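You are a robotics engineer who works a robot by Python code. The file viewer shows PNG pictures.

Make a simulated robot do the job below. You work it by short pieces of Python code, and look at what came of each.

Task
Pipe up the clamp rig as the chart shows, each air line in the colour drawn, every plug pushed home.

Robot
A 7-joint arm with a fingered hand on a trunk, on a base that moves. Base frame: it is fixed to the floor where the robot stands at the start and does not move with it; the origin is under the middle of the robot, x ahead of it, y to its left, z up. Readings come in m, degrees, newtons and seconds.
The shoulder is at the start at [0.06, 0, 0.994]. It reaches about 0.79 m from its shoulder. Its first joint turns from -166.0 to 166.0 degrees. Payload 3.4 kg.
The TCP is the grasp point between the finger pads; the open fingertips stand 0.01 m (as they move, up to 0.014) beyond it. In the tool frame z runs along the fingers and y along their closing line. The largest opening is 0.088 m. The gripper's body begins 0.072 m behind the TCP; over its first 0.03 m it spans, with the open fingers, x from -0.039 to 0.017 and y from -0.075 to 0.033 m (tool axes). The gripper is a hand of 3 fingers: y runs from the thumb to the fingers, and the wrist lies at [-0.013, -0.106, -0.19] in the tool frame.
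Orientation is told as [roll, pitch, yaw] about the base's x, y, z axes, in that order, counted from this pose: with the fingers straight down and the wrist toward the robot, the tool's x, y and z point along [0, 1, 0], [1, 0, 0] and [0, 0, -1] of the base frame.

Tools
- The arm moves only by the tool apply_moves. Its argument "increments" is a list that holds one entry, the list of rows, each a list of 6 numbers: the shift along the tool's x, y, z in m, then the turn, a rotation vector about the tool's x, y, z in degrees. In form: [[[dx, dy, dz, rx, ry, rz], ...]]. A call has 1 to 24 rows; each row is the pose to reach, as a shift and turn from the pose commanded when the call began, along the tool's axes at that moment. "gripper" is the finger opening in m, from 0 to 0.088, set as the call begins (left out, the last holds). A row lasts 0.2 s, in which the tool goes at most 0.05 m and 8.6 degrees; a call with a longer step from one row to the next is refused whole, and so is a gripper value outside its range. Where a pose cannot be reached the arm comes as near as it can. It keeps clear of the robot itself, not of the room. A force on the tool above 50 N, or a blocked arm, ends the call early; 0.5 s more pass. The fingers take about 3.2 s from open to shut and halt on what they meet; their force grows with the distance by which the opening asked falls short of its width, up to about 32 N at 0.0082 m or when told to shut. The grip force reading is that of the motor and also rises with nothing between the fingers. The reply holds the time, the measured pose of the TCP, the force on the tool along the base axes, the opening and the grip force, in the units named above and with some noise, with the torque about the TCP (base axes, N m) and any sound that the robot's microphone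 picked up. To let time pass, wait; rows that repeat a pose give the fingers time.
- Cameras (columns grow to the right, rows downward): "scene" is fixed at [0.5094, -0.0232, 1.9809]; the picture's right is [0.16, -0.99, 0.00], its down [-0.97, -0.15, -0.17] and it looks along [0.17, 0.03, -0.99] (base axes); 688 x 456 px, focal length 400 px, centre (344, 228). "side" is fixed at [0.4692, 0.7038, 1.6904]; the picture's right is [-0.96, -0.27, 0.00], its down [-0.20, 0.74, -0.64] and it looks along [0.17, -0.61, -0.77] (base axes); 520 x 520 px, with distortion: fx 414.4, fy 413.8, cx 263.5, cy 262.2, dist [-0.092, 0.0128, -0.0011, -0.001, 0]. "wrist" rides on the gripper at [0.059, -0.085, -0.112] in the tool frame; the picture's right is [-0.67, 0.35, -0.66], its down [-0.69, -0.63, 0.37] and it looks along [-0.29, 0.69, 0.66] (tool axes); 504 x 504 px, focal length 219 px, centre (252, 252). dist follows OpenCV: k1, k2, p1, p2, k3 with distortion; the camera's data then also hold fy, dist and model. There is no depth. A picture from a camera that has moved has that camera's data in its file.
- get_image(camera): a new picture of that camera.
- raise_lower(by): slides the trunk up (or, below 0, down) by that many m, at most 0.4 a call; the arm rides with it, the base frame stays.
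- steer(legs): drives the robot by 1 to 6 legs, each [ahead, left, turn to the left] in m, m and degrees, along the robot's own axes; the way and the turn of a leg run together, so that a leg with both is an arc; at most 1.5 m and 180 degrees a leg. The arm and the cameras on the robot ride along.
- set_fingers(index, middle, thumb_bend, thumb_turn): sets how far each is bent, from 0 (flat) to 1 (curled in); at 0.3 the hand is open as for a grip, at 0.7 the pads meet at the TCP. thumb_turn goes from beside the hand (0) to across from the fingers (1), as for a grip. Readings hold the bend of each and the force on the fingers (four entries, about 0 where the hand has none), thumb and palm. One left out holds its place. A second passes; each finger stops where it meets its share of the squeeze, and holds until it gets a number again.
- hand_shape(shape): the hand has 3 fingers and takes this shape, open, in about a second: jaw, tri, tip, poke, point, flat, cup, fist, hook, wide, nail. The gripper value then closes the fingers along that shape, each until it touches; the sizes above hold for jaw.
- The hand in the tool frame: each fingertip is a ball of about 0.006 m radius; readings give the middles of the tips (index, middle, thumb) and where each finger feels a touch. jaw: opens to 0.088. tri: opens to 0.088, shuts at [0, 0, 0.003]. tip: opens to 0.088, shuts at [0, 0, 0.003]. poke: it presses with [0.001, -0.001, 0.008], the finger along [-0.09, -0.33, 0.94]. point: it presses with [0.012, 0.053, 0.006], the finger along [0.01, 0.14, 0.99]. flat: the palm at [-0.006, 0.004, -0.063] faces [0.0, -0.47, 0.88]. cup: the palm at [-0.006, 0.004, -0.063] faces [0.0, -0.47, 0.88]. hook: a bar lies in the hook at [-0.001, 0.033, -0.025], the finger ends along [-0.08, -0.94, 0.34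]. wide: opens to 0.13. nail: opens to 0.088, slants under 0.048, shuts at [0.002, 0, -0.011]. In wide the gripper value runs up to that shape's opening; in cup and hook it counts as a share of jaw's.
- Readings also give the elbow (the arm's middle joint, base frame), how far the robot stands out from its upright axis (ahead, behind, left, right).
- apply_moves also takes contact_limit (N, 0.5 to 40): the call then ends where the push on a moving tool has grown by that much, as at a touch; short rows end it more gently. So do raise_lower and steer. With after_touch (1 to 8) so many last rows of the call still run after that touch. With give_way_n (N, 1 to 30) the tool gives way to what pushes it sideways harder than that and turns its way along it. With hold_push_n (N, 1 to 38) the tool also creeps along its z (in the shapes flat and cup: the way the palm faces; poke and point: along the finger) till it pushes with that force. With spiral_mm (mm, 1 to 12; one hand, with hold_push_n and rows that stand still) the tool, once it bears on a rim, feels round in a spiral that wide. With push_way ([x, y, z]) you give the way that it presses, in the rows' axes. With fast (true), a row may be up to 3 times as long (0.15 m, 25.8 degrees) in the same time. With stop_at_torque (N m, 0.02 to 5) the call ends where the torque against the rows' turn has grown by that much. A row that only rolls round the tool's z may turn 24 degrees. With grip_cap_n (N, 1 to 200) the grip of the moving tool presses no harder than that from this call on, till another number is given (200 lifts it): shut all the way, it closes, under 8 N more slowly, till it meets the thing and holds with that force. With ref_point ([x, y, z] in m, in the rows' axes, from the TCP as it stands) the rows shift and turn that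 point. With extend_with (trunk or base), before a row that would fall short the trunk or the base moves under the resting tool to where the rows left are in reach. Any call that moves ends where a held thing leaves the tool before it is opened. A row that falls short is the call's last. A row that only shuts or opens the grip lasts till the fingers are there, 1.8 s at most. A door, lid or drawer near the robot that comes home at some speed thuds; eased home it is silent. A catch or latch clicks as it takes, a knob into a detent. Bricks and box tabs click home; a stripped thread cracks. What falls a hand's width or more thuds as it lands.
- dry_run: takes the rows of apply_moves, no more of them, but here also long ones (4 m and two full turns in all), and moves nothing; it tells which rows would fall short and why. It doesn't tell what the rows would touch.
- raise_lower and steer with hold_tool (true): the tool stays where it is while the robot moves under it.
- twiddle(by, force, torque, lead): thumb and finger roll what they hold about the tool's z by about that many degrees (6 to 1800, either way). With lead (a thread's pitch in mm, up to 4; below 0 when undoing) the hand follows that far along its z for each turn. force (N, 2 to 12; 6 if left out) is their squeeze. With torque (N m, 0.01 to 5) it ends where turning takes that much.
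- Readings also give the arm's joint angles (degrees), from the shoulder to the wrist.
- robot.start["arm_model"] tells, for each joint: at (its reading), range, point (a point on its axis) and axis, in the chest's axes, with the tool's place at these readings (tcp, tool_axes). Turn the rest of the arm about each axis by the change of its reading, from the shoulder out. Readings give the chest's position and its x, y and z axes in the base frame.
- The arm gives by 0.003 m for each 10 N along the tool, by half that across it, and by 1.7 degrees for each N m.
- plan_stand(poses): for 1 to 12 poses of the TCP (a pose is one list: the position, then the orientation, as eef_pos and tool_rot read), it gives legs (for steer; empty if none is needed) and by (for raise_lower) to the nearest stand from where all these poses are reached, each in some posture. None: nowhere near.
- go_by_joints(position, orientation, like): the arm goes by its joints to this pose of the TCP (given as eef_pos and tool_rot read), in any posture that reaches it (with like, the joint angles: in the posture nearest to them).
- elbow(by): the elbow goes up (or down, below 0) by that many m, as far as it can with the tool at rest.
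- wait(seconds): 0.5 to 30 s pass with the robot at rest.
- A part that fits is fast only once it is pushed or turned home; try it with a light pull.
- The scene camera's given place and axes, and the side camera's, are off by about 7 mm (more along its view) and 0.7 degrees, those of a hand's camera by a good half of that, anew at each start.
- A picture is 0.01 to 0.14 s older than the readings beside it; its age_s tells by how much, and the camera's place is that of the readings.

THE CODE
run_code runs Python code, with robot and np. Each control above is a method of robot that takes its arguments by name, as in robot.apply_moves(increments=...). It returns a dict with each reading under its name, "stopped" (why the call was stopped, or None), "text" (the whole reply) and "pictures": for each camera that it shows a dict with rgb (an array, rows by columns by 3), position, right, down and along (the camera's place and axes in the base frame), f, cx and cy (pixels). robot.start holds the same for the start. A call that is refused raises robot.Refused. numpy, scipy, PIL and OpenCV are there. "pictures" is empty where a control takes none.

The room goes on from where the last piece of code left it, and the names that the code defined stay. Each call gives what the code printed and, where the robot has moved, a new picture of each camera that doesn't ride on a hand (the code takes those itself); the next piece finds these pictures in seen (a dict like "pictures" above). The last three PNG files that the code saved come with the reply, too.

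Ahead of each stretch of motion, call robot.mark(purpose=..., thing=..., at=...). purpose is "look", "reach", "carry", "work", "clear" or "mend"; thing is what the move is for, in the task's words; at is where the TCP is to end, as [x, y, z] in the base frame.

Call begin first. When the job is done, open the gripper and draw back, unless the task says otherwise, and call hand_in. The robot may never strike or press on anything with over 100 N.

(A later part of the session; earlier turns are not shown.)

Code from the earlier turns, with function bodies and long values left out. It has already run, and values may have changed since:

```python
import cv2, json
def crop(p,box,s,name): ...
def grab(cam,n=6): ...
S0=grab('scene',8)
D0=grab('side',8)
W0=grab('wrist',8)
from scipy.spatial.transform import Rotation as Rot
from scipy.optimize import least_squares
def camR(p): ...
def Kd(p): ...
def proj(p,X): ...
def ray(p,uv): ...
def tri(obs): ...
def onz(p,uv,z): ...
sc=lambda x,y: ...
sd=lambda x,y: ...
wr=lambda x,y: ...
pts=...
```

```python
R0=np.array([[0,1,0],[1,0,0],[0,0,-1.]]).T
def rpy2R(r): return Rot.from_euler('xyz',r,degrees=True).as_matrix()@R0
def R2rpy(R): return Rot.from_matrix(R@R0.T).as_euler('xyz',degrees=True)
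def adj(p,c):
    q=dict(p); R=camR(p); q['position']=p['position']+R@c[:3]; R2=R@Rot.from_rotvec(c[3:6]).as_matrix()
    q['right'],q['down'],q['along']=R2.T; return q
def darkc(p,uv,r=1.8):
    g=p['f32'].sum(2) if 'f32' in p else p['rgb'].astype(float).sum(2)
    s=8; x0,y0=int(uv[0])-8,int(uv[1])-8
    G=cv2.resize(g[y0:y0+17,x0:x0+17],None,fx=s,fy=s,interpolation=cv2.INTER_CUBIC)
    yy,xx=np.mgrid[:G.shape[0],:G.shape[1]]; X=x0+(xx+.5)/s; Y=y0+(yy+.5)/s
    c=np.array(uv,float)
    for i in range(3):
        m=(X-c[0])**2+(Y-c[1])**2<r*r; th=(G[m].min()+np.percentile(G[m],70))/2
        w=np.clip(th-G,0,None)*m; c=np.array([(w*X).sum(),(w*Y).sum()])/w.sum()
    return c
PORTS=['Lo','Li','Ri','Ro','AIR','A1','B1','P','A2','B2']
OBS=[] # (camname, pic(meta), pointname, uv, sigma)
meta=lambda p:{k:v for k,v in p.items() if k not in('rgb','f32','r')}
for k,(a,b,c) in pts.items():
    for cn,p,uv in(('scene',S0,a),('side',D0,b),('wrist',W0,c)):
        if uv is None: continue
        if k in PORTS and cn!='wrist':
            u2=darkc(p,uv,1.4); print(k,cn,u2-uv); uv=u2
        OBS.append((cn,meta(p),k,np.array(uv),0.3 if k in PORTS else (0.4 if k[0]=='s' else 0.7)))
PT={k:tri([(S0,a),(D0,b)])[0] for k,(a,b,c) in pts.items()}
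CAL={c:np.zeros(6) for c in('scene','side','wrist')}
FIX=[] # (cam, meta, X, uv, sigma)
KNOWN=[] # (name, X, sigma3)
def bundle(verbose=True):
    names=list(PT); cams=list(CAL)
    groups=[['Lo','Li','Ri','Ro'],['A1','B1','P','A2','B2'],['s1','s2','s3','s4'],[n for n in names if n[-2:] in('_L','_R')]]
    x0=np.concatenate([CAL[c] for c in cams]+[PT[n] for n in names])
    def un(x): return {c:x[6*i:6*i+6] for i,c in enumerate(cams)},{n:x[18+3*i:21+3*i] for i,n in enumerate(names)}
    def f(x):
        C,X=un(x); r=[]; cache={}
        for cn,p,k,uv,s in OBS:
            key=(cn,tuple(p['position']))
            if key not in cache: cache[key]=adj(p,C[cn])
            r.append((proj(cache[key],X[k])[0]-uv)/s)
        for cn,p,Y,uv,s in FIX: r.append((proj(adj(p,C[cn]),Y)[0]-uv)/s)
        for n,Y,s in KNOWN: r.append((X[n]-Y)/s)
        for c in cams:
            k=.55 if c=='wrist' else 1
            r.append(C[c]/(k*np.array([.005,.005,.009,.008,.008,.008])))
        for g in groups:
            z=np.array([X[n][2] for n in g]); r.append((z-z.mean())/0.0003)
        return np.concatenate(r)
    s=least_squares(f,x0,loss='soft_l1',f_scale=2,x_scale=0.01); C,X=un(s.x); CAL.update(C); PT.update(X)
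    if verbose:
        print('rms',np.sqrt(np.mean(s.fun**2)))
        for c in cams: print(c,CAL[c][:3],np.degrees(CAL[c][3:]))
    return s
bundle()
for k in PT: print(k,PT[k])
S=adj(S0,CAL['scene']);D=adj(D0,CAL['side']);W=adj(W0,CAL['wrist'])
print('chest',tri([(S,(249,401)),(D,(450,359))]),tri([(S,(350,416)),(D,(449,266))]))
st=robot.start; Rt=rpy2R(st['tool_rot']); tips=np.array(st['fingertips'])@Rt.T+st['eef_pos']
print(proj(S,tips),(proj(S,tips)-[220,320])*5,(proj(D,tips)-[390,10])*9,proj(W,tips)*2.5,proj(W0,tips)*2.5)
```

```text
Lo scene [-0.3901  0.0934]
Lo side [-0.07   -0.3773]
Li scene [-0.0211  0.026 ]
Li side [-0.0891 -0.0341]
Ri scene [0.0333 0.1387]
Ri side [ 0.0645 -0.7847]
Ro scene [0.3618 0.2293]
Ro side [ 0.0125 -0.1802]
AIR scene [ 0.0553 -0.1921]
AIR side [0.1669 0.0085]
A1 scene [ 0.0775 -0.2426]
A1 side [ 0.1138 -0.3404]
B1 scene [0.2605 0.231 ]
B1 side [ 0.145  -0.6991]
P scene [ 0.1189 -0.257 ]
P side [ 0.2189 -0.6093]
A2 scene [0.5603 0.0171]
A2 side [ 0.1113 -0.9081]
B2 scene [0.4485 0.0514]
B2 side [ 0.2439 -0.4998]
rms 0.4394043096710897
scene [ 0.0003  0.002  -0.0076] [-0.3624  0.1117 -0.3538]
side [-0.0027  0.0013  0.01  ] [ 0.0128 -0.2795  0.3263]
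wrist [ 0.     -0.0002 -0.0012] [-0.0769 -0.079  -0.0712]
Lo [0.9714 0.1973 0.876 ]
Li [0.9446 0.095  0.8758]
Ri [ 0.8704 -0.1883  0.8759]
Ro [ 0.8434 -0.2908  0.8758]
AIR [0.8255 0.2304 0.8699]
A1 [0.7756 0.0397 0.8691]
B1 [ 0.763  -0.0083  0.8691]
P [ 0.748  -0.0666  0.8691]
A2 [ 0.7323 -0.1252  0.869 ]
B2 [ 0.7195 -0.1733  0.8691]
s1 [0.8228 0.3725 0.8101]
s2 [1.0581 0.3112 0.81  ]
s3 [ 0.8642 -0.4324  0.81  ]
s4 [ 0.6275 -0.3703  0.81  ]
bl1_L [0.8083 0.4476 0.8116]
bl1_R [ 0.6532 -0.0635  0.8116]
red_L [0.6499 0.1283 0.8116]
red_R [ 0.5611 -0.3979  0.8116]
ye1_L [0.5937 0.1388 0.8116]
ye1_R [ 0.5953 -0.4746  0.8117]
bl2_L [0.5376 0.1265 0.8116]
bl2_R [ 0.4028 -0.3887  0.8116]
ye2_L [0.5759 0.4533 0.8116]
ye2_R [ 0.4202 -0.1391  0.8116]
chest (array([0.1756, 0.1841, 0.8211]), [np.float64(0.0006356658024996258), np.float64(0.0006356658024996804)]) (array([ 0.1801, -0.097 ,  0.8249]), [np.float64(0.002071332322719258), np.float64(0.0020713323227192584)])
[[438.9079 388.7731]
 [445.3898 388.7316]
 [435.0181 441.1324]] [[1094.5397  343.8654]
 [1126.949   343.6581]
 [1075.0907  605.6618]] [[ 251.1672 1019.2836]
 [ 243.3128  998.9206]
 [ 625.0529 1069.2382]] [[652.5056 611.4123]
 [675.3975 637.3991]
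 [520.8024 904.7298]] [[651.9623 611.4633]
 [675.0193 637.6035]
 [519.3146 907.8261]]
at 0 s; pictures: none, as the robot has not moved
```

```python
AM=robot.start['arm_model']; q0=np.array(AM['at']); QR=np.array(AM['range']); AP=np.array(AM['point']); AX=np.array(AM['axis']); AX/=np.linalg.norm(AX,axis=1)[:,None]
T0=np.array(AM['tcp']); RT0=np.array(AM['tool_axes']).T
def rod(a,t):
    K=np.array([[0,-a[2],a[1]],[a[2],0,-a[0]],[-a[1],a[0],0]]); return np.eye(3)+np.sin(t)*K+(1-np.cos(t))*K@K
def fk(q):
    R=np.eye(3);t=np.zeros(3);ps=[];ax=[]
    for i in range(7):
        ps.append(R@AP[i]+t); ax.append(R@AX[i]); Ri=rod(AX[i],np.radians(q[i]-q0[i])); t=t+R@(AP[i]-Ri@AP[i]); R=R@Ri
    return R@T0+t,R@RT0,np.array(ps),np.array(ax)
def ik(p,R,q,it=60):
    q=np.array(q,float)
    for i in range(it):
        t,Rq,ps,ax=fk(q); e=np.r_[p-t,0.25*Rot.from_matrix(R@Rq.T).as_rotvec()]
        if np.linalg.norm(e)<2e-4: break
        J=np.vstack([np.cross(ax,t-ps).T,0.25*ax.T])
        for k in range(2):
            dq=np.degrees(J.T@np.linalg.solve(J@J.T+3e-4*np.eye(6),e))
            bad=((q<=QR[:,0])&(dq<0))|((q>=QR[:,1])&(dq>0))
            if not bad.any(): break
            J[:,bad]=0
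        dq*=min(1,20/max(abs(dq).max(),1e-9)); q=np.clip(q+dq,QR[:,0],QR[:,1])
    return q,np.linalg.norm(e)
Vd=PT['s1']-PT['s4']+PT['s2']-PT['s3'];Vd[2]=0;Vd/=np.linalg.norm(Vd);Ud=np.array([Vd[1],-Vd[0],0]);Z=np.array([0,0,1.]);O=PT['P']*[1,1,0]
HEAD=np.degrees(np.arctan2(Ud[1],Ud[0])); print(HEAD)
rig=lambda u,v,z:O+u*Ud+v*Vd+z*Z
unrig=lambda X:np.stack([(X-O)@Ud,(X-O)@Vd,(X-O)@Z],-1)
hdir=lambda a:np.cos(np.radians(a))*Ud+np.sin(np.radians(a))*Vd
def Rgrip(a,n,s,al):
    # a: plug tip direction, n: approach direction normal to the plug, s=+1 tip toward tool +x
    c,sn=np.cos(np.radians(al)),np.sin(np.radians(al)); z=c*n+sn*a; x=s*(c*a-sn*n); return np.stack([x,np.cross(z,x),z],1)
Rpick=lambda az,s,al=15:Rgrip(hdir(az),-Z,s,al)
Rins=lambda az,s,al=15:Rgrip(-Z,hdir(az),s,al)
def tochest(p,R,stand):
    c,h=stand; Rc=rod(Z,np.radians(h)); return Rc.T@(p-c),Rc.T@R
rng=np.random.default_rng(0)
def sols(p,R,stand,n=40):
    pc,Rc=tochest(p,R,stand); out=[]
    for i in range(n):
        q=np.array([rng.uniform(-90,90),rng.uniform(-30,70),rng.uniform(-90,90),rng.uniform(40,130),rng.uniform(-100,100),rng.uniform(-90,100),rng.uniform(-170,170)])
        q,e=ik(pc,Rc,q)
        if e<1e-3: out.append((min((q-QR[:,0]).min(),(QR[:,1]-q).min()),q,fk(q)[2][3]))
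    out.sort(key=lambda a:-a[0]); return out
for k in PT: print(k,unrig(PT[k]))
for n,uv in dict(fl=(144,235),fr=(483,387),br=(554,188),bl=(234,56)).items(): print(n,unrig(onz(S,uv,0.805)))
print('leg foot',unrig(onz(D,(320+112/4,200+462/4),0)),unrig(onz(W,wr(297,915),0)))
print('chart',[unrig(tri([(S,a),(D,b)])[0]) for a,b in [((297,86),(86.5,261.5)),((478,162),(215,146)),((542,86),(189,34))]])
stand=(rig(-0.555,0.05,1.05),HEAD)
tests={'bl1R rev':(PT['bl1_R'],Rpick(-92,1)),'bl1R def':(PT['bl1_R'],Rpick(-92,-1)),'bl1L def':(PT['bl1_L'],Rpick(90,1)),
'Li dn':(PT['Li']+.015*Z,Rins(-35,1)),'Li up':(PT['Li']+.015*Z,Rins(35,-1)),'A1 dn':(PT['A1']+.015*Z,Rins(0,1)),'A1 up':(PT['A1']+.015*Z,Rins(0,-1)),'Lo dn':(PT['Lo']+.015*Z,Rins(0,1)),
'ye2R rev':(PT['ye2_R'],Rpick(-90,1)),'ye2R def':(PT['ye2_R'],Rpick(-90,-1)),'ye2L def':(PT['ye2_L'],Rpick(90,1))}
for k,(p,R) in tests.items():
    o=[a for a in sols(p,R,stand) if a[2][2]>0.0]; print(k,len(o))
    for m,q,e in o[:3]: print('    ',round(m),np.round(q),e)
```

```text
-14.675223374133282
Lo [0.1492 0.3119 0.876 ]
Li [0.1493 0.2061 0.8758]
Ri [ 0.1492 -0.0867  0.8759]
Ro [ 0.149  -0.1928  0.8758]
AIR [-0.0002  0.3069  0.8699]
A1 [-0.0003  0.1098  0.8691]
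B1 [-0.0003  0.0601  0.8691]
P [0.     0.     0.8691]
A2 [-0.0004 -0.0608  0.869 ]
B2 [-0.0006 -0.1105  0.8691]
s1 [-0.0389  0.4437  0.8101]
s2 [0.2043 0.444  0.81  ]
s3 [ 0.2051 -0.3244  0.81  ]
s4 [-0.0396 -0.3244  0.81  ]
bl1_L [-0.0719  0.5127  0.8116]
bl1_R [-0.0925 -0.0211  0.8116]
red_L [-0.1443  0.1637  0.8116]
red_R [-0.0968 -0.3679  0.8116]
ye1_L [-0.2014  0.1596  0.8116]
ye1_R [-0.0443 -0.4334  0.8117]
bl2_L [-0.2525  0.1335  0.8116]
bl2_R [-0.2523 -0.3991  0.8116]
ye2_L [-0.2983  0.4593  0.8116]
ye2_R [-0.2987 -0.1532  0.8116]
fl [-0.3287  0.5925  0.805 ]
fr [-0.3222 -0.4872  0.805 ]
br [ 0.3075 -0.4805  0.805 ]
bl [0.3029 0.6076 0.805 ]
leg foot [-0.2715 -0.4378  0.    ] [-0.2741 -0.4482  0.    ]
chart [array([0.2395, 0.3397, 0.9165]), array([ 0.2424, -0.2206,  0.9065]), array([ 0.2867, -0.218 ,  1.2484])]
bl1R rev 39
     18 [ -30.   76.  -59.   68. -143.  -97.  -18.] [0.2988 0.1024 0.0439]
     17 [ -31.   79.  -63.   68. -140.  -98.  -20.] [0.2979 0.1071 0.0364]
     17 [ 18.  63.  28.  68. 147. -96.  21.] [ 0.2998 -0.0615  0.0906]
bl1R def 33
     16 [  10.   26.    4.  131. -144.   19.  132.] [ 0.2035 -0.0225  0.2198]
     16 [126. -51. 118. 131. -49. -27.  67.] [0.2097 0.1533 0.1529]
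     16 [-45.  41. -53. 131. -38. -19.  48.] [0.211  0.1121 0.1843]
bl1L def 32
     58 [-51.  60.   1.  67. -51.  27.  97.] [0.2127 0.1889 0.1014]
     58 [-55.  60.  -5.  67. -43.  25.  94.] [0.2039 0.1958 0.1011]
     57 [-63.  61. -18.  67. -21.  22.  81.] [0.1827 0.2118 0.0965]
Li dn 28
     61 [ -21.   57.    1.   82.   29.  -40. -101.] [0.2823 0.0854 0.1129]
     61 [ -22.   57.    0.   82.   29.  -40. -100.] [0.2817 0.0869 0.1128]
     61 [ -17.   57.    6.   82.   28.  -41. -104.] [0.2867 0.074  0.1122]
Li up 25
     60 [-14.  58.   5.  85.  28. -46.  60.] [0.293  0.0599 0.1076]
     59 [-12.  59.   8.  86.  27. -47.  59.] [0.2951 0.0527 0.1069]
     59 [-24.  59.  -9.  85.  31. -43.  70.] [0.2823 0.0931 0.1066]
A1 dn 25
     24 [ 51.  52.  43. 123. -60. -43. -86.] [ 0.2176 -0.1559  0.1423]
     24 [ 45.  48.  38. 123. -59. -47. -83.] [ 0.2246 -0.1358  0.1545]
     24 [ 24.  40.  16. 123. -54. -60. -73.] [ 0.242  -0.0695  0.1775]
A1 up 29
     33 [ -29.   47.   -1.  114. -108.   70. -118.] [0.2476 0.1044 0.1527]
     33 [ -38.   48.  -10.  114. -104.   65. -116.] [0.2338 0.1283 0.1506]
     33 [ -16.   48.   12.  114. -114.   78. -121.] [0.2659 0.0681 0.1497]
Lo dn 29
     57 [-20.  61.  -2.  74. -32. -37. -57.] [0.2913 0.081  0.0969]
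     57 [-20.  61.  -2.  74. -32. -37. -56.] [0.2908 0.0825 0.0968]
     57 [-26.  61. -11.  74. -30. -40. -50.] [0.2843 0.1005 0.095 ]
ye2R rev 36
     25 [-34.  63. -66. 122.  30.  61. 132.] [0.2749 0.1086 0.1071]
     25 [-42.  86. -78. 122.  53.  75. 115.] [0.2758 0.1505 0.0106]
     25 [ 61.  39.  38. 122. 129. -73.  19.] [ 0.1683 -0.1509  0.1867]
ye2R def 0
ye2L def 36
     31 [-105.   40.  -33.  116.  -56.   17.  140.] [0.0286 0.1881 0.1807]
     31 [-120.   49.  -50.  116.   -5.   11.   98.] [-0.0217  0.1965  0.1537]
     31 [-121.   51.  -52.  116.    3.   11.   90.] [-0.0274  0.1973  0.1495]
at 0 s; pictures: none, as the robot has not moved
```

```python
from scipy.spatial.transform import Slerp
from scipy.interpolate import PchipInterpolator
def mkpath(way,step=0.035,astep=7.0,ease=True):
    P=np.array([w[0] for w in way]); Rs=Rot.from_matrix([w[1] for w in way])
    d=[max(np.linalg.norm(P[i+1]-P[i])/step,np.degrees((Rs[i+1]*Rs[i].inv()).magnitude())/astep,1e-3) for i in range(len(way)-1)]
    t=np.r_[0,np.cumsum(d)]; fp=PchipInterpolator(t,P); fr=Slerp(t,Rs); n=max(1,int(np.ceil(t[-1])))
    while True:
        w=np.ones(n+(1 if ease and n>2 else 0))
        if ease and n>2: w[0]=w[-1]=.5
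        s=np.clip(np.r_[0,np.cumsum(w)]/w.sum()*t[-1],0,t[-1]); pp=fp(s); rr=fr(s)
        if np.linalg.norm(np.diff(pp,axis=0),axis=1).max()<min(0.048,step*1.3) and np.degrees((rr[1:]*rr[:-1].inv()).magnitude()).max()<8.3: break
        n+=1
    return [(pp[i],rr[i].as_matrix()) for i in range(1,len(s))]
def simpath(way,q,stand):
    mm=99;ee=0;qs=[]
    for p,R in mkpath(way,0.06,8,False):
        q,e=ik(*tochest(p,R,stand),q,15); ee=max(ee,e); mm=min(mm,(q-QR[:,0]).min(),(QR[:,1]-q).min()); qs.append(q)
    return q,mm,ee,np.array(qs)
def wristd(p,R,stand):
    pc,Rc=tochest(p,R,stand); return np.linalg.norm(pc+Rc@[-0.013,-0.106,-0.19]-[0.061,0,0])
seq={'bl1L':(PT['bl1_L'],Rpick(90,1)),'Li':(PT['Li']+.015*Z,Rins(-35,1)),'bl1R':(PT['bl1_R'],Rpick(-92,-1)),'A1':(PT['A1']+.015*Z,Rins(10,-1)),
'ye2R':(PT['ye2_R'],Rpick(-90,-1)),'Lo':(PT['Lo']+.015*Z,Rins(60,-1)),'ye2L':(PT['ye2_L'],Rpick(120,1)),'B1':(PT['B1']+.015*Z,Rins(-10,1)),
'redL':(PT['red_L'],Rpick(95,1)),'AIR':(PT['AIR']+.015*Z,Rins(-10,1)),'redR':(rig(-.12,-.08,.812),Rpick(-95,-1)),'P':(PT['P']+.015*Z,Rins(10,-1))}
for u,v,z in[(-.6,.12,.994),(-.6,.16,.994),(-.6,.16,1.07),(-.58,.2,1.05)]:
    st_=(rig(u,v,z),HEAD); print((u,v,z),{k:round(float(wristd(p,R,st_)),2) for k,(p,R) in seq.items()})
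st_=(rig(-.6,.16,1.05),HEAD)
q=q0.copy(); Rc=rod(Z,np.radians(HEAD)); cur=(st_[0]+Rc@T0,Rc@RT0)
for k,(p,R) in seq.items():
    q,mm,ee,qs=simpath([cur,(cur[0]+.08*Z,cur[1]),(p+.08*Z,R),(p,R)],q,st_); cur=(p,R); print(k,np.round(q),round(mm),round(ee,4),np.abs(np.diff(qs,axis=0)).max().round())
ps=np.array([robot.get_image(camera='wrist')['pictures']['wrist']['position'] for i in range(5)]); print(ps)
```

```text
(-0.6, 0.12, 0.994) {'bl1L': 0.49, 'Li': 0.49, 'bl1R': 0.36, 'A1': 0.35, 'ye2R': 0.27, 'Lo': 0.51, 'ye2L': 0.29, 'B1': 0.37, 'redL': 0.3, 'AIR': 0.36, 'redR': 0.35, 'P': 0.35}
(-0.6, 0.16, 0.994) {'bl1L': 0.46, 'Li': 0.49, 'bl1R': 0.37, 'A1': 0.34, 'ye2R': 0.31, 'Lo': 0.51, 'ye2L': 0.26, 'B1': 0.39, 'redL': 0.3, 'AIR': 0.35, 'redR': 0.37, 'P': 0.36}
(-0.6, 0.16, 1.07) {'bl1L': 0.47, 'Li': 0.5, 'bl1R': 0.38, 'A1': 0.37, 'ye2R': 0.32, 'Lo': 0.52, 'ye2L': 0.28, 'B1': 0.4, 'redL': 0.31, 'AIR': 0.37, 'redR': 0.38, 'P': 0.38}
(-0.58, 0.2, 1.05) {'bl1L': 0.43, 'Li': 0.47, 'bl1R': 0.37, 'A1': 0.34, 'ye2R': 0.34, 'Lo': 0.5, 'ye2L': 0.23, 'B1': 0.4, 'redL': 0.3, 'AIR': 0.34, 'redR': 0.38, 'P': 0.37}
bl1L [-47.  51. -11.  85. -40.  10.  85.] 27 0.0001 10.0
Li [ -11.   61.   -3.   74. -164.   33.   89.] 0 0.0126 47.0
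bl1R [  53.   41.   35.  113. -124.   17.   84.] 0 0.0052 24.0
A1 [  2.  46.   6. 117.  34. -65.  67.] 21 0.0002 31.0
ye2R [ 46.  28. -18. 129. -76. -34.  18.] 8 0.0001 14.0
Lo [ -1.  68.   7.  65. -32. -33.  98.] 17 0.0002 12.0
ye2L [-43.  23.   4. 139.  -1. -21.  22.] 5 0.0002 11.0
B1 [ -97.  -84. -106.  107.    1.    5. -172.] 0 0.0259 37.0
redL [-107.  -55. -117.  130.   60.  -16.  -97.] 0 0.0062 30.0
AIR [-131.  -84. -112.  115.  -13.  -38. -150.] 0 0.0804 77.0
redR [ -90.  -72. -109.  113.   60.  -42. -137.] 8 0.0001 9.0
P [-107.  -84. -116.  114.   -4.  -65.   15.] 0 0.0001 9.0
[[ 0.2156 -0.1927  1.2539]
 [ 0.2156 -0.1927  1.2539]
 [ 0.2156 -0.1927  1.2539]
 [ 0.2156 -0.1927  1.2539]
 [ 0.2156 -0.1927  1.2539]]
at 0 s; pictures: none, as the robot has not moved
```

```python
LAST=dict(robot.start); CMD=[None,None]
def pose(r=None):
    r=r or LAST; return np.array(r['eef_pos'],float),rpy2R(r['tool_rot'])
def upd(r,resync=False):
    LAST.update({k:v for k,v in r.items() if k!='pictures'})
    if resync: CMD[:]=pose()
    return r
def brief(r=None):
    r=r or LAST; p,R=pose(r)
    print('t',r.get('clock'),'stop',r.get('stopped'),'rig',unrig(p),'rot',r['tool_rot'],'F',r['contact_force'],'w',r['grip_width'],'gf',r['gripper_force'],'ff',r['finger forces'],'q',r['joint angles'])
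def torows(path):
    p0,R_0=CMD; return [list(map(float,np.r_[R_0.T@(p-p0),np.degrees(Rot.from_matrix(R_0.T@R).as_rotvec())])) for p,R in path]
def dry(way):
    path=mkpath([tuple(CMD)]+way); idx=np.unique(np.linspace(0,len(path)-1,min(24,len(path))).round().astype(int))
    r=robot.dry_run(increments=[torows([path[i] for i in idx])]); return r
def move(way,step=0.035,astep=7.0,hold=0,show=False,**kw):
    path=mkpath([tuple(CMD)]+way,step,astep); path+=[path[-1]]*hold
    n=int(np.ceil(len(path)/24)); m=int(np.ceil(len(path)/n))
    for i in range(0,len(path),m):
        ch=path[i:i+m]; r=upd(robot.apply_moves(increments=[torows(ch)],**kw)); kw.pop('gripper',None)
        p,R=pose(); err=np.linalg.norm(p-ch[-1][0]); ea=np.degrees(Rot.from_matrix(R.T@ch[-1][1]).magnitude())
        if r['stopped'] or err>0.008 or ea>3:
            CMD[:]=p,R; print('ENDED',r['stopped'],err,ea); show=True; break
        CMD[:]=ch[-1]
    if show: print(r['text'])
    brief(); print('   off cmd',p-CMD[0],np.degrees(Rot.from_matrix(R@CMD[1].T).as_rotvec())); return r
def mark(purpose,thing,at): robot.mark(purpose=purpose,thing=thing,at=[float(a) for a in at])
def legto(X,head):
    x,y,h=LAST['robot x, y, heading']; th=np.radians(head-h); d=rod(Z,-np.radians(h)-th/2)@np.array([X[0]-x,X[1]-y,0]); k=np.sinc(th/2/np.pi)
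    return [float(d[0]/k),float(d[1]/k),float(head-h)]
tipL=onz(D,(120+120/7,260+1083/7),.8116); slL=onz(D,(120+222/7,260+952/7),.8116); print(unrig(tipL),unrig(slL))
dd=unrig(tipL)-unrig(slL); az=np.degrees(np.arctan2(dd[1],dd[0])); print(az)
G=slL+(tipL-slL)*0.42
mark('reach','blue air line, first plug',G)
r=upd(robot.steer(legs=[legto(rig(-.6,.14,0),HEAD)]),True); print(r['text'])
Rg=Rpick(az,1,15)
way=[(G+0.16*Z-0.12*Vd-0.03*Ud,Rg),(G+0.055*Z-0.012*Vd,Rg)]
print(dry(way)['text'])
```

```text
[-0.0726  0.5504  0.8116] [-0.0731  0.5016  0.8116]
89.44214826556305
clock: 2.1
eef_pos: [0.4287, -0.0998, 1.1411]
tool_rot: [0.0, -0.1, -14.7]
contact_force: [-0.8, 0.0, 0.8]
torque: [0.01, -0.04, -0.02]
grip_width: 0.088
gripper_force: 0.0
shape: jaw
bend: [0.3, 0.3, 0.3, 0.97]
finger forces: [0.0, 0.0, 0.1, 0.0, 0.0, 0.0]
fingertips: [[0.0046, 0.0484, 0.0015], [-0.0089, 0.0502, 0.0036], [0.0002, -0.0505, 0.0007]]
joint angles: [-24.6, -29.4, -59.3, 91.4, -3.3, 73.5, -38.0]
elbow: [0.1539, 0.1575, 1.232]
trunk travel left (down, up): [-0.467, 0.123]
robot x, y, heading: [0.1995, 0.2176, -14.9]
stands out: [0.364, 0.264, 0.281, 0.314]
chest position: [0.1996, 0.2212, 0.993]
chest axes: [[0.9671, -0.2543, 0.0012], [0.2543, 0.9671, 0.0004], [-0.0013, -0.0001, 1.0]]
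every row is in reach
fingertips at the last pose, as now bent (base frame): [[0.856, 0.437, 0.866], [0.853, 0.424, 0.861], [0.759, 0.458, 0.865]]
at 2 s; pictures: scene, side
```

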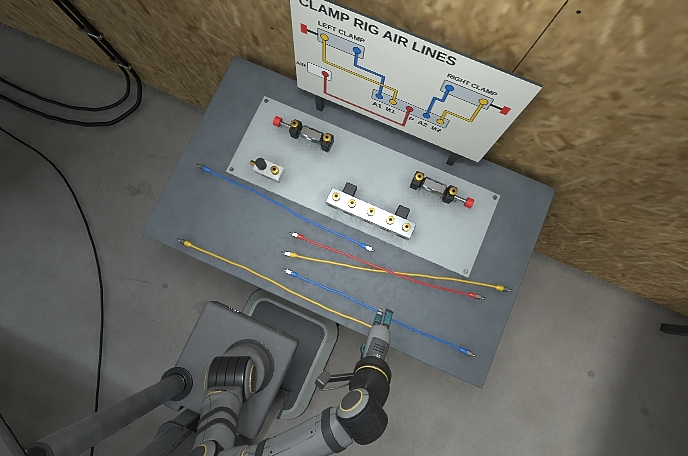

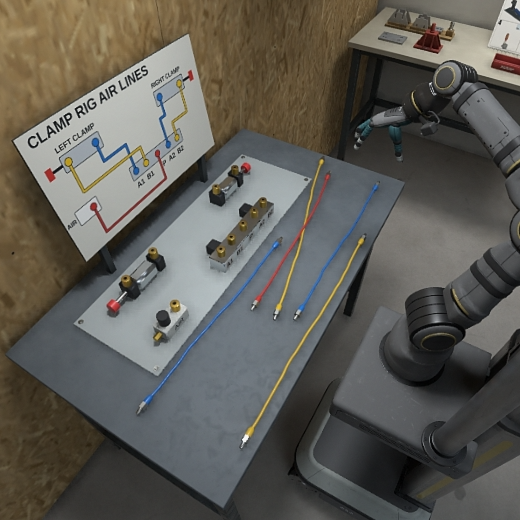

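```python
W1=grab('wrist',4); S1=grab('scene',4); D1=grab('side',4); L1=dict(LAST)
r=move(way,gripper=0.042)
W2=grab('wrist',4); S2=grab('scene',4); D2=grab('side',4); L2=dict(LAST)
print(LAST['fingertips'])
crop(W1,(0,0,504,504),2.5,'a.png'); crop(W2,(0,0,504,504),2.5,'b.png')
c=proj(W2,G)[0].astype(int); print(c); crop(W2,(c[0]-60,c[1]-60,c[0]+60,c[1]+60),10,'c.png')
```

```text
t 7.7 stop None rig [-0.0713  0.5092  0.8647] rot [14.7, -0.1, -15.3] F [-0.2, -0.3, -0.5] w 0.0427 gf 0.1 ff [0.0, 0.0, 0.0, 0.0, 0.1, 0.0] q [-43.7, 39.5, -4.5, 80.8, -28.0, 25.4, 68.6]
   off cmd [ 0.0014 -0.0012 -0.0019] [-0.3157 -0.0175 -0.0672]
[[0.0041, 0.0269, 0.0041], [-0.0088, 0.0273, 0.0037], [0.0, -0.0277, 0.0028]]
[207 310]
at 8 s; pictures: scene, side, a.png, b.png, c.png
```

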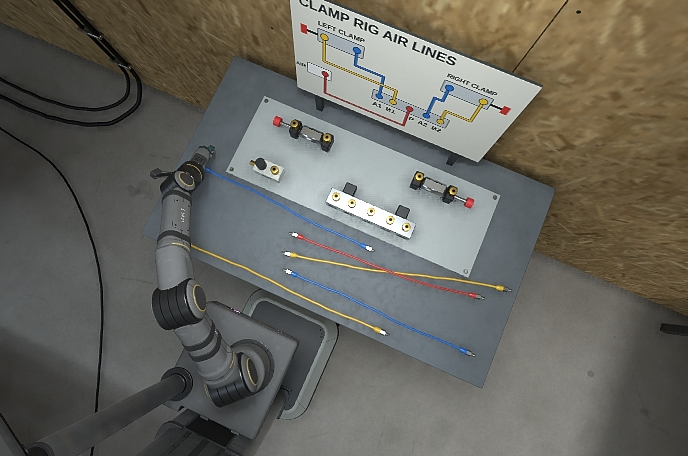

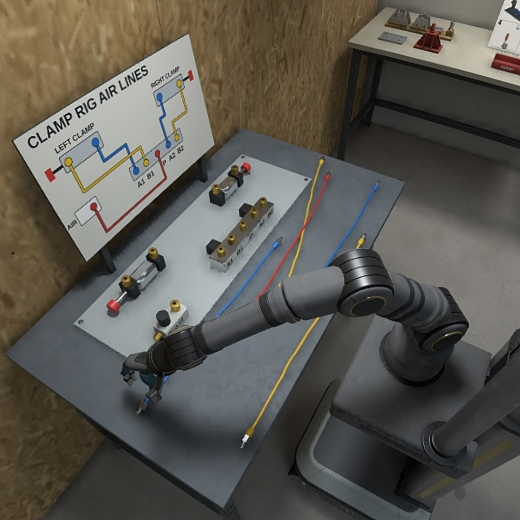

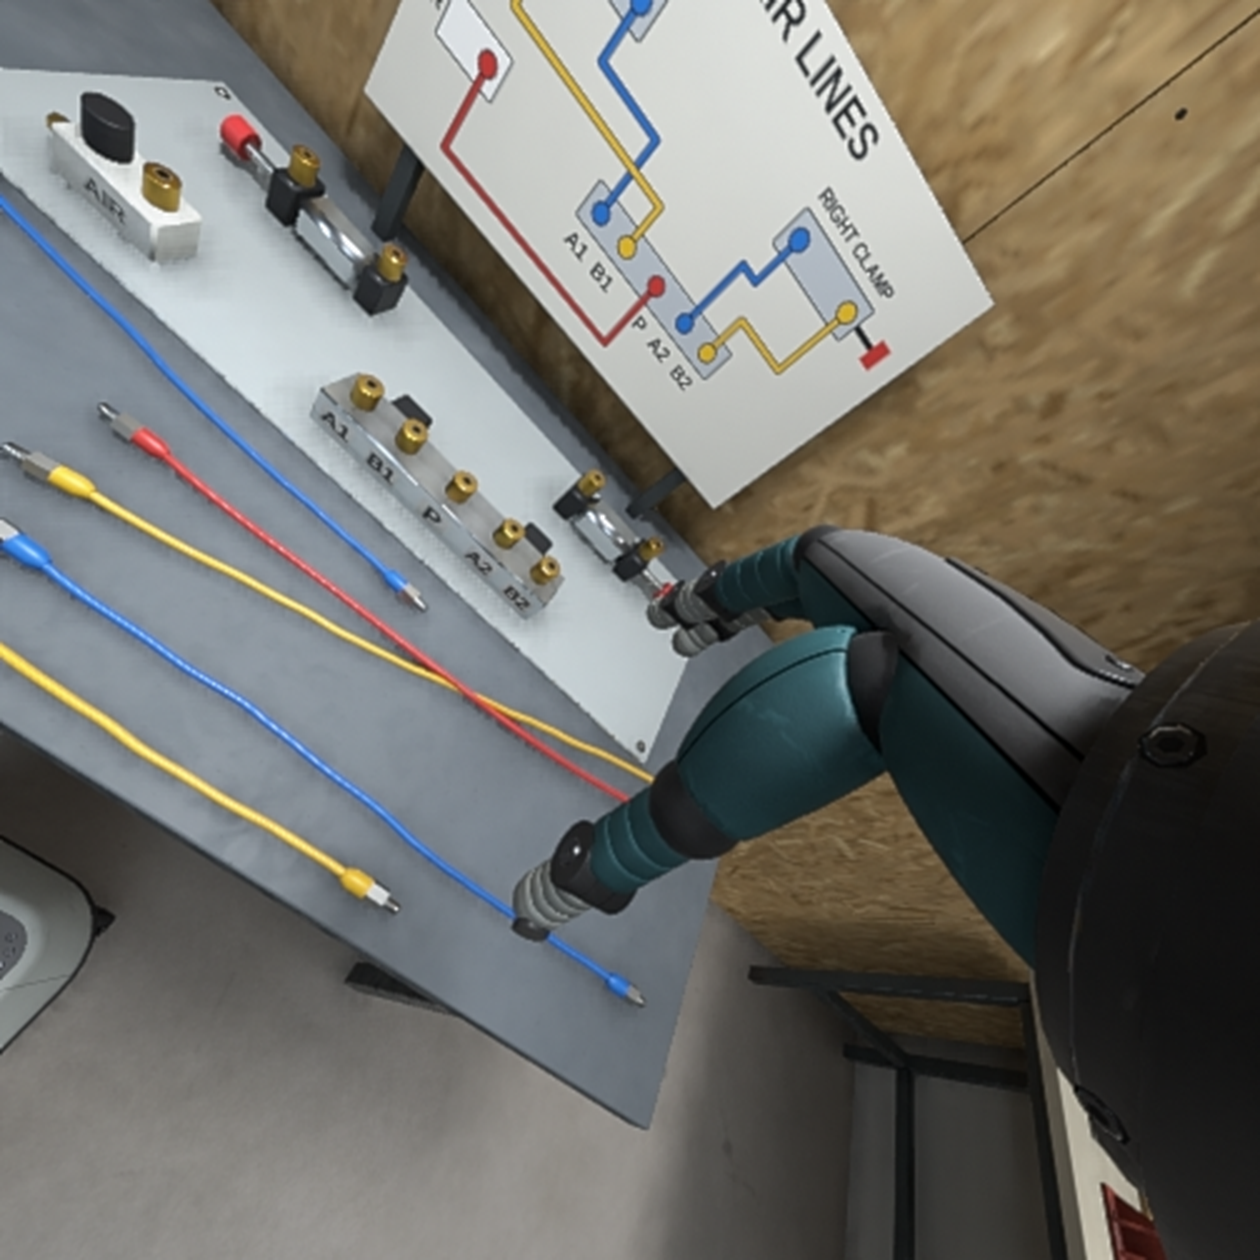

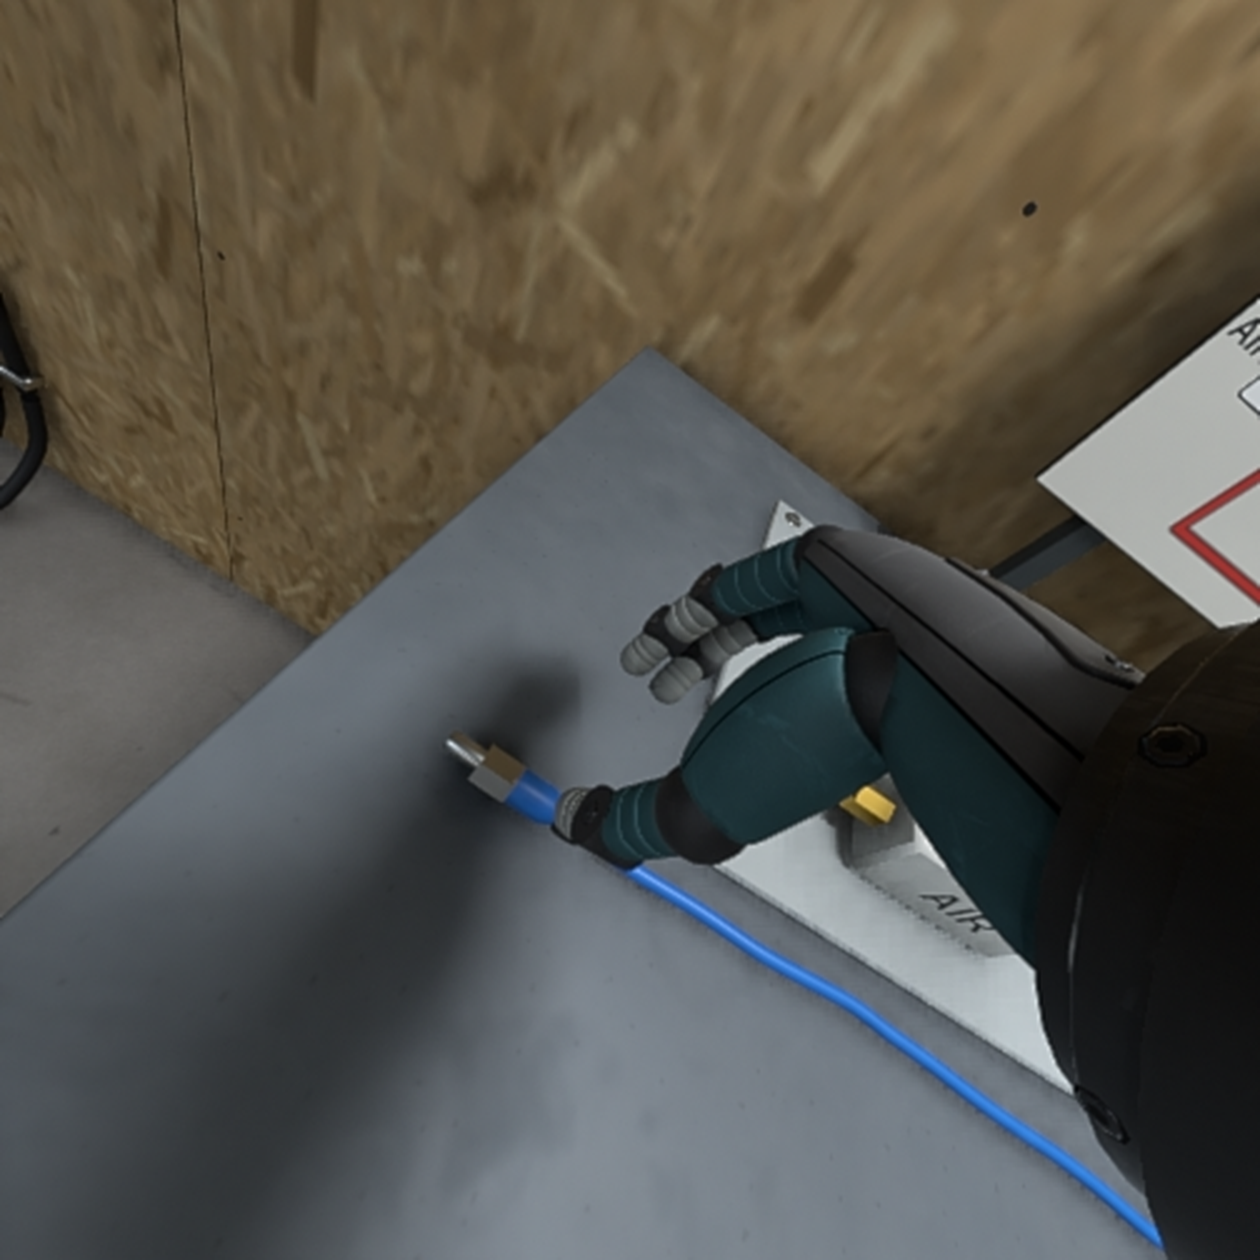

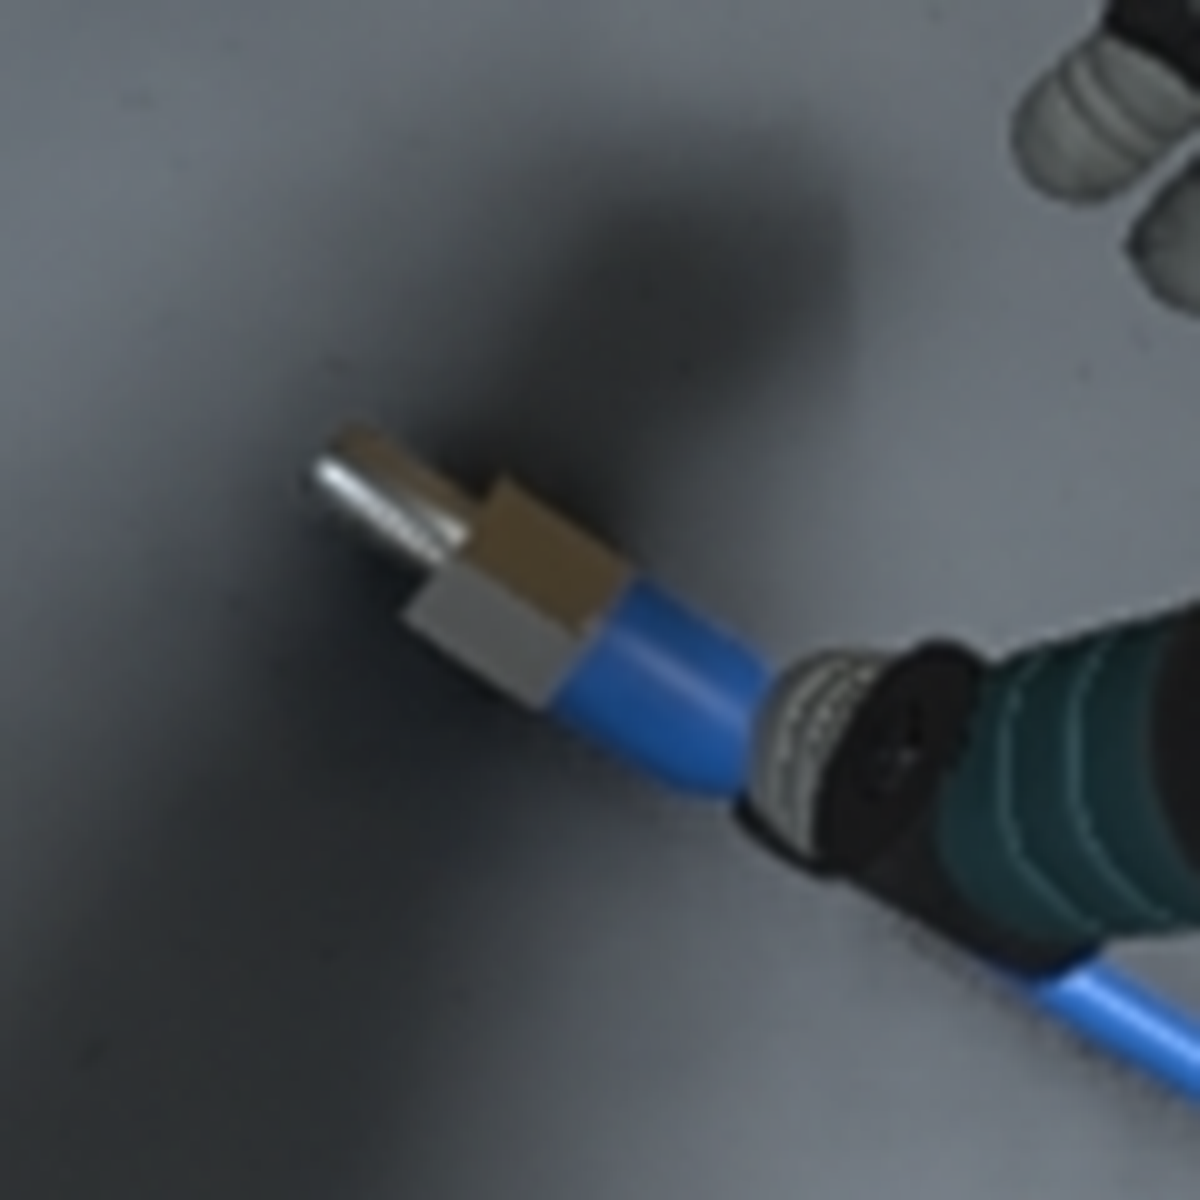

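```python
def tipsw(L): p,R=pose(L); return np.array(L['fingertips'])@R.T+p
for k,uv in {'Lo':(305,153),'Li':(394,252),'Ri':(594,477),'Ro':(654,545),'AIR':(161,175),'A1':(367,384),'B1':(413,430),'P':(463,481),'A2':(510,529),'B2':(547,566),'s2':(222,92),'s4':(641,746),'bl1_R':(395,579),'red_L':(149,441),'ye1_L':(72,482),'ye2_R':(355,882),'bl2_R':(618,985)}.items():
    OBS.append(('wrist',meta(W1),k,np.array(wr(*uv)),0.4 if k in PORTS or k[0]=='s' else .8))
OBS.append(('wrist',meta(W2),'s2',np.array(wr(793,519)),.4))
PT['ch1']=rig(.2395,.3397,.9165);PT['ch2']=rig(.2424,-.22,.91)
for cn,p,k,uv in[('wrist',W0,'ch1',wr(485,96)),('wrist',W1,'ch1',wr(364,93)),('wrist',W2,'ch1',wr(1037,481)),('wrist',W0,'ch2',wr(722,468)),('wrist',W1,'ch2',wr(716,507)),('scene',S0,'ch1',(280+87/5,432/5)),('scene',S0,'ch2',(280+991/5,811/5)),('side',D0,'ch1',sd(106,526)),('side',D0,'ch2',sd(620,66))]:
    OBS.append((cn,meta(p),k,np.array(uv),.6))
print(proj(adj(W2,CAL['wrist']),tipsw(L2)))
t2=tipsw(L2); FIX+= [('wrist',meta(W2),t2[0],np.array([255.0,263.5]),1.0),('wrist',meta(W2),t2[1],np.array([266.8,274.5]),1.0)]
s=bundle()
for k in PT: print(k,unrig(PT[k]))
S=adj(S0,CAL['scene']);D=adj(D0,CAL['side']);W=adj(W2,CAL['wrist'])
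print(proj(W,t2))
cc=lambda x,y:(147+x/10,250+y/10)
zt=PT['bl1_L'][2]
for n,uv,z in[('tip',cc(328,452),zt),('near bottom front',cc(402,616),zt-.0065),('near bottom rear',cc(541,712),zt-.0065),('near top front',cc(448,556),zt+.0065),('near top rear',cc(586,652),zt+.0065),('far top front',cc(502,474),zt+.0065),('far top rear',cc(637,568),zt+.0065)]:
    print(n,unrig(onz(W,uv,z)))
print(unrig(tri([(W,cc(328,452)),(D,(120+120/7,260+1083/7))])[0]))
crop(D2,(110,335,190,425),14,'a.png'); crop(D1,(340,100,440,180),13,'b.png')
print((proj(D,tipsw(L2))-[110,335])*14,(proj(D,tipsw(L1))-[340,100])*13)
```

```text
[[254.3728 263.6803]
 [265.5743 273.8824]
 [230.0353 326.4667]]
rms 0.7027075271708678
scene [-0.0007  0.0024 -0.007 ] [-0.4807  0.0277 -0.6495]
side [0.001  0.0039 0.0081] [-0.0526 -0.35   -0.0087]
wrist [-0.0002 -0.0006 -0.0016] [-0.1147 -0.3212 -0.4133]
Lo [0.145  0.3152 0.8725]
Li [0.1457 0.2093 0.8724]
Ri [ 0.147  -0.084   0.8725]
Ro [ 0.1474 -0.1903  0.8724]
AIR [-0.0044  0.3092  0.8663]
A1 [-0.0037  0.112   0.8661]
B1 [-0.0034  0.0619  0.8661]
P [-0.0029  0.0018  0.8661]
A2 [-0.003  -0.0588  0.866 ]
B2 [-0.0028 -0.1086  0.8661]
s1 [-0.0441  0.4457  0.8068]
s2 [0.1995 0.4477 0.8069]
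s3 [ 0.2041 -0.322   0.8068]
s4 [-0.0403 -0.3241  0.8069]
bl1_L [-0.0779  0.515   0.8093]
bl1_R [-0.0954 -0.0199  0.8093]
red_L [-0.1484  0.1643  0.8093]
red_R [-0.0979 -0.367   0.8093]
ye1_L [-0.2058  0.1595  0.8093]
ye1_R [-0.045  -0.4323  0.8093]
bl2_L [-0.2565  0.1342  0.8092]
bl2_R [-0.2533 -0.4     0.8093]
ye2_L [-0.3041  0.4603  0.8093]
ye2_R [-0.3013 -0.1537  0.8093]
ch1 [0.2374 0.3419 0.9097]
ch2 [ 0.2372 -0.2163  0.9157]
[[255.4718 264.0283]
 [266.5825 274.2662]
 [230.9203 326.5504]]
tip [-0.0751  0.5494  0.8093]
near bottom front [-0.0809  0.5364  0.8028]
near bottom rear [-0.0815  0.5219  0.8028]
near top front [-0.0801  0.5363  0.8158]
near top rear [-0.0807  0.5225  0.8158]
far top front [-0.0715  0.5364  0.8158]
far top rear [-0.0721  0.5224  0.8158]
[-0.0696  0.5504  0.7928]
[[286.5512 660.619 ]
 [344.7212 600.7573]
 [582.9574 820.2431]] [[242.6969 599.7773]
 [259.6001 567.8563]
 [804.1167 764.0114]]
at 8 s; pictures: a.png, b.png
```

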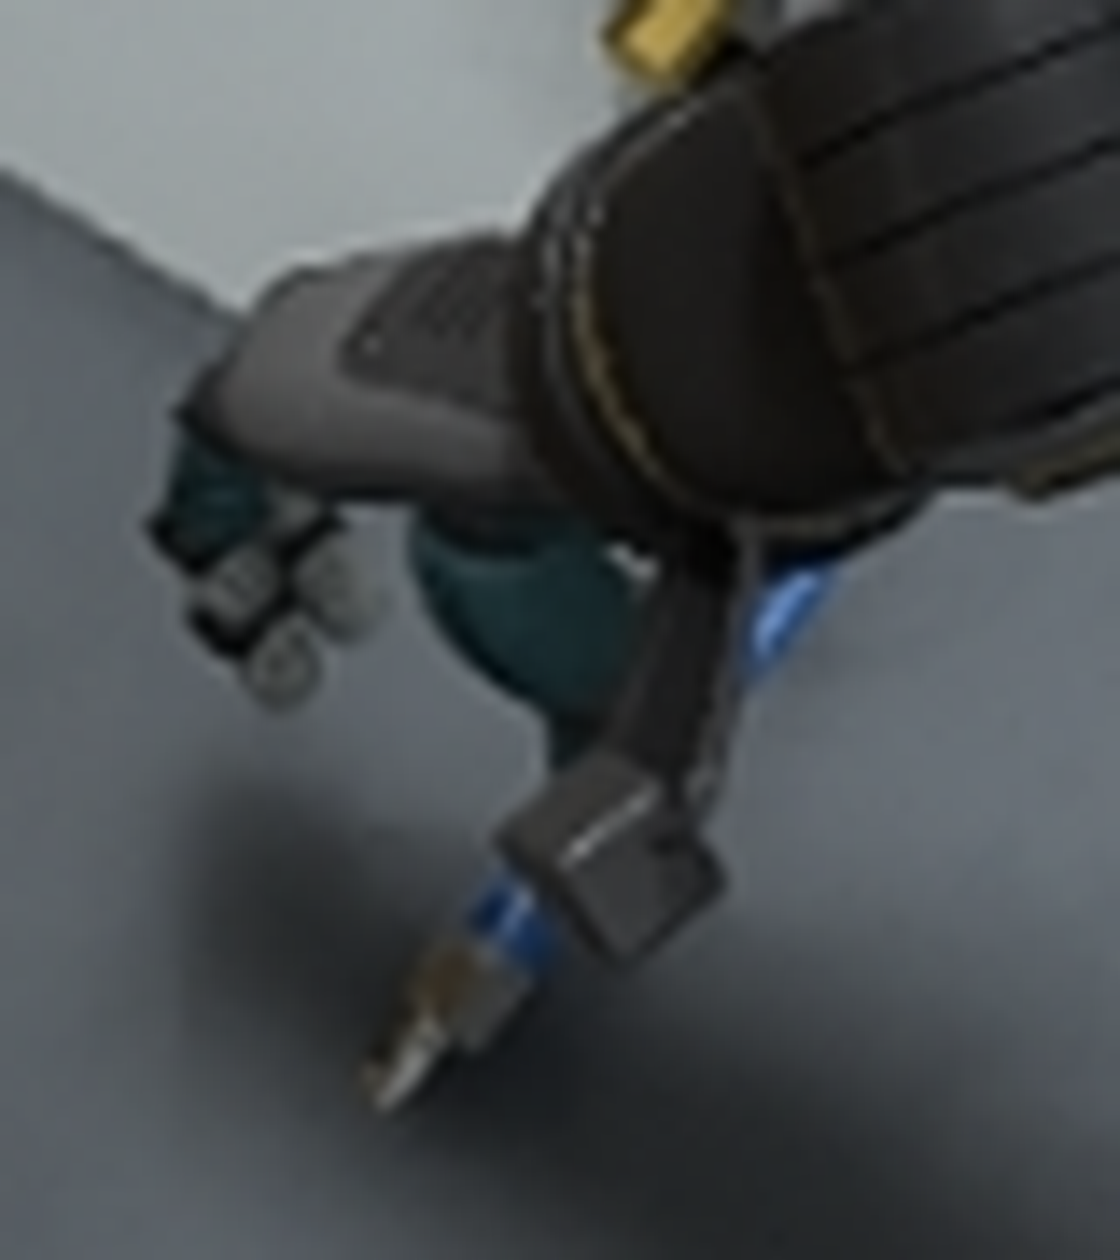

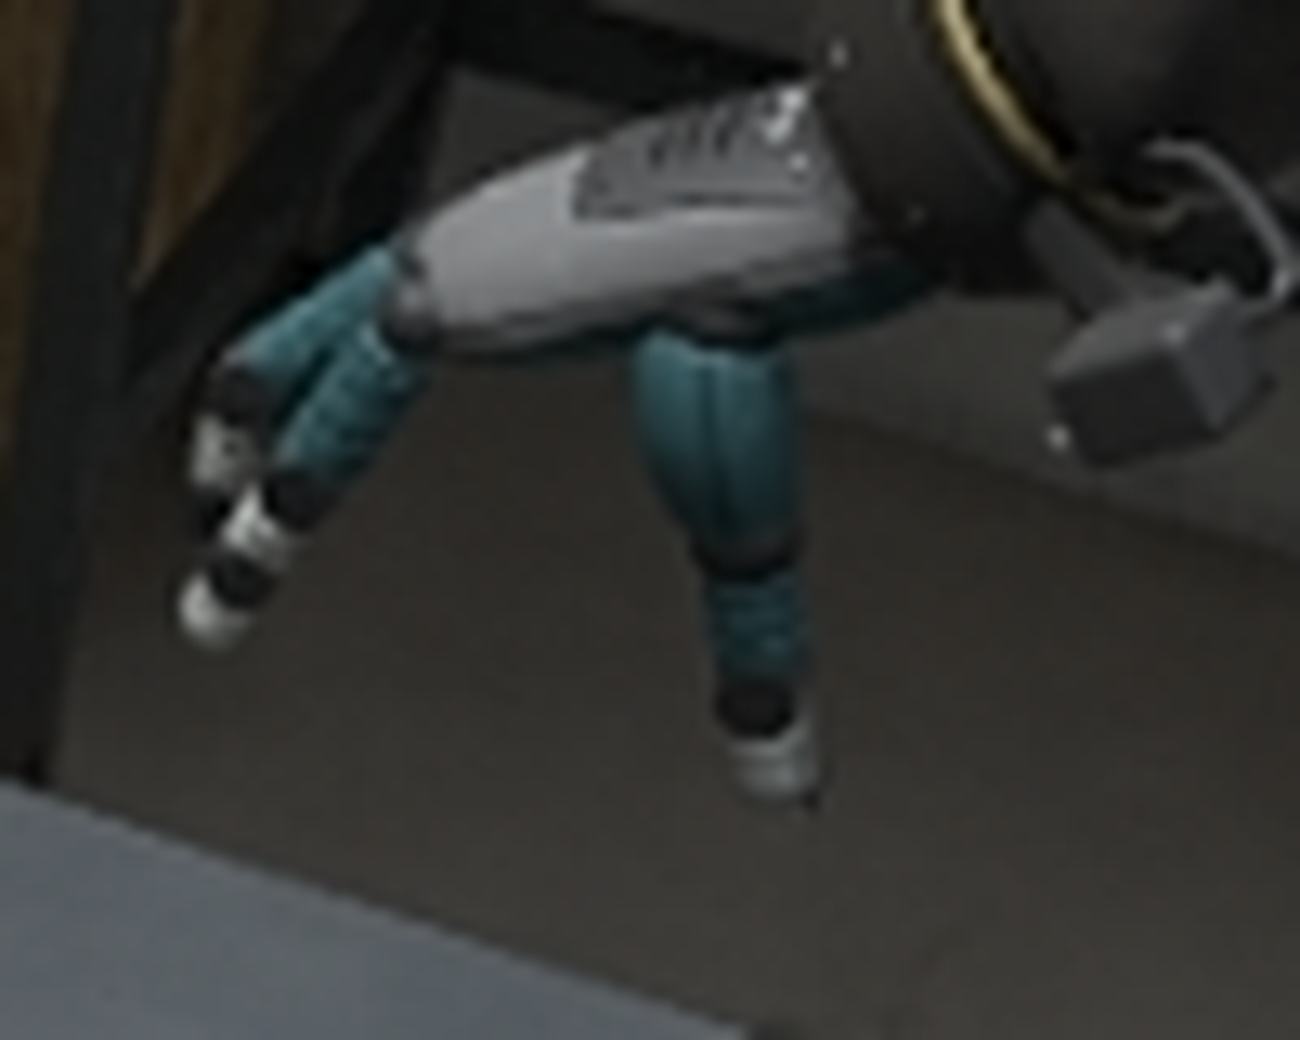

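```python
CMD[:]=pose()
Rg=Rpick(88,1,15); G=rig(-0.076,0.5197,0.814)
mark('reach','blue air line, first plug',G)
r=move([(G+0.008*Z,Rg)],step=0.02,gripper=0.034)
r=move([(G-0.006*Z,Rg)],step=0.0015,contact_limit=2.5,show=True)
W3=grab('wrist',3); L3=dict(LAST)
crop(W3,(170,230,300,360),9,'a.png')
```

```text
t 8.9 stop None rig [-0.0762  0.5197  0.8238] rot [15.0, 0.1, -16.5] F [-0.2, 0.2, -0.1] w 0.0341 gf 0.0 ff [0.0, 0.1, 0.0, 0.1, 0.0, 0.1] q [-47.9, 44.9, -8.7, 80.5, -29.3, 21.5, 74.8]
   off cmd [-0.0002  0.0001  0.0018] [0.0285 0.0958 0.1752]
ENDED stopped in row 11: the force on the tool changed by as much as was asked; the commanded pose now lies on the row's line, as far along as the tool got 0.005244717615727268 0.1752233741332865
clock: 11.8
eef_pos: [0.805, 0.4572, 0.8128]
tool_rot: [15.0, 0.0, -16.5]
contact_force: [-1.0, 0.4, 1.3]
torque: [-0.04, 0.01, -0.05]
grip_width: 0.0341
gripper_force: 0.0
shape: jaw
bend: [0.55, 0.55, 0.55, 1.0]
finger forces: [0.0, 1.0, 0.0, 0.0, 0.1, 0.0]
fingertips: [[0.0048, 0.0229, 0.0029], [-0.0097, 0.0232, 0.0028], [-0.0003, -0.0232, 0.002]]
touch: [-, [-0.0124, 0.021, 0.0105], -]
joint angles: [-48.8, 46.4, -9.7, 80.4, -29.6, 20.2, 76.0]
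elbow: [0.4415, 0.3174, 1.1475]
joints allow a turn about the tool's z of: [50.0, -110.0]
trunk travel left (down, up): [-0.467, 0.123]
robot x, y, heading: [0.1994, 0.2174, -14.9]
stands out: [0.578, 0.264, 0.427, 0.272]
chest position: [0.2014, 0.2214, 0.993]
chest axes: [[0.9672, -0.254, 0.0003], [0.254, 0.9672, -0.0011], [0.0, 0.0012, 1.0]]
stopped in row 11: the force on the tool changed by as much as was asked; the commanded pose now lies on the row's line, as far along as the tool got
t 11.8 stop stopped in row 11: the force on the tool changed by as much as was asked; the commanded pose now lies on the row's line, as far along as the tool got rig [-0.0776  0.5211  0.8128] rot [15.0, 0.0, -16.5] F [-1.0, 0.4, 1.3] w 0.0341 gf 0.0 ff [0.0, 1.0, 0.0, 0.0, 0.1, 0.0] q [-48.8, 46.4, -9.7, 80.4, -29.6, 20.2, 76.0]
   off cmd [0. 0. 0.] [0. 0. 0.]
at 12 s; pictures: scene, side, a.png
```

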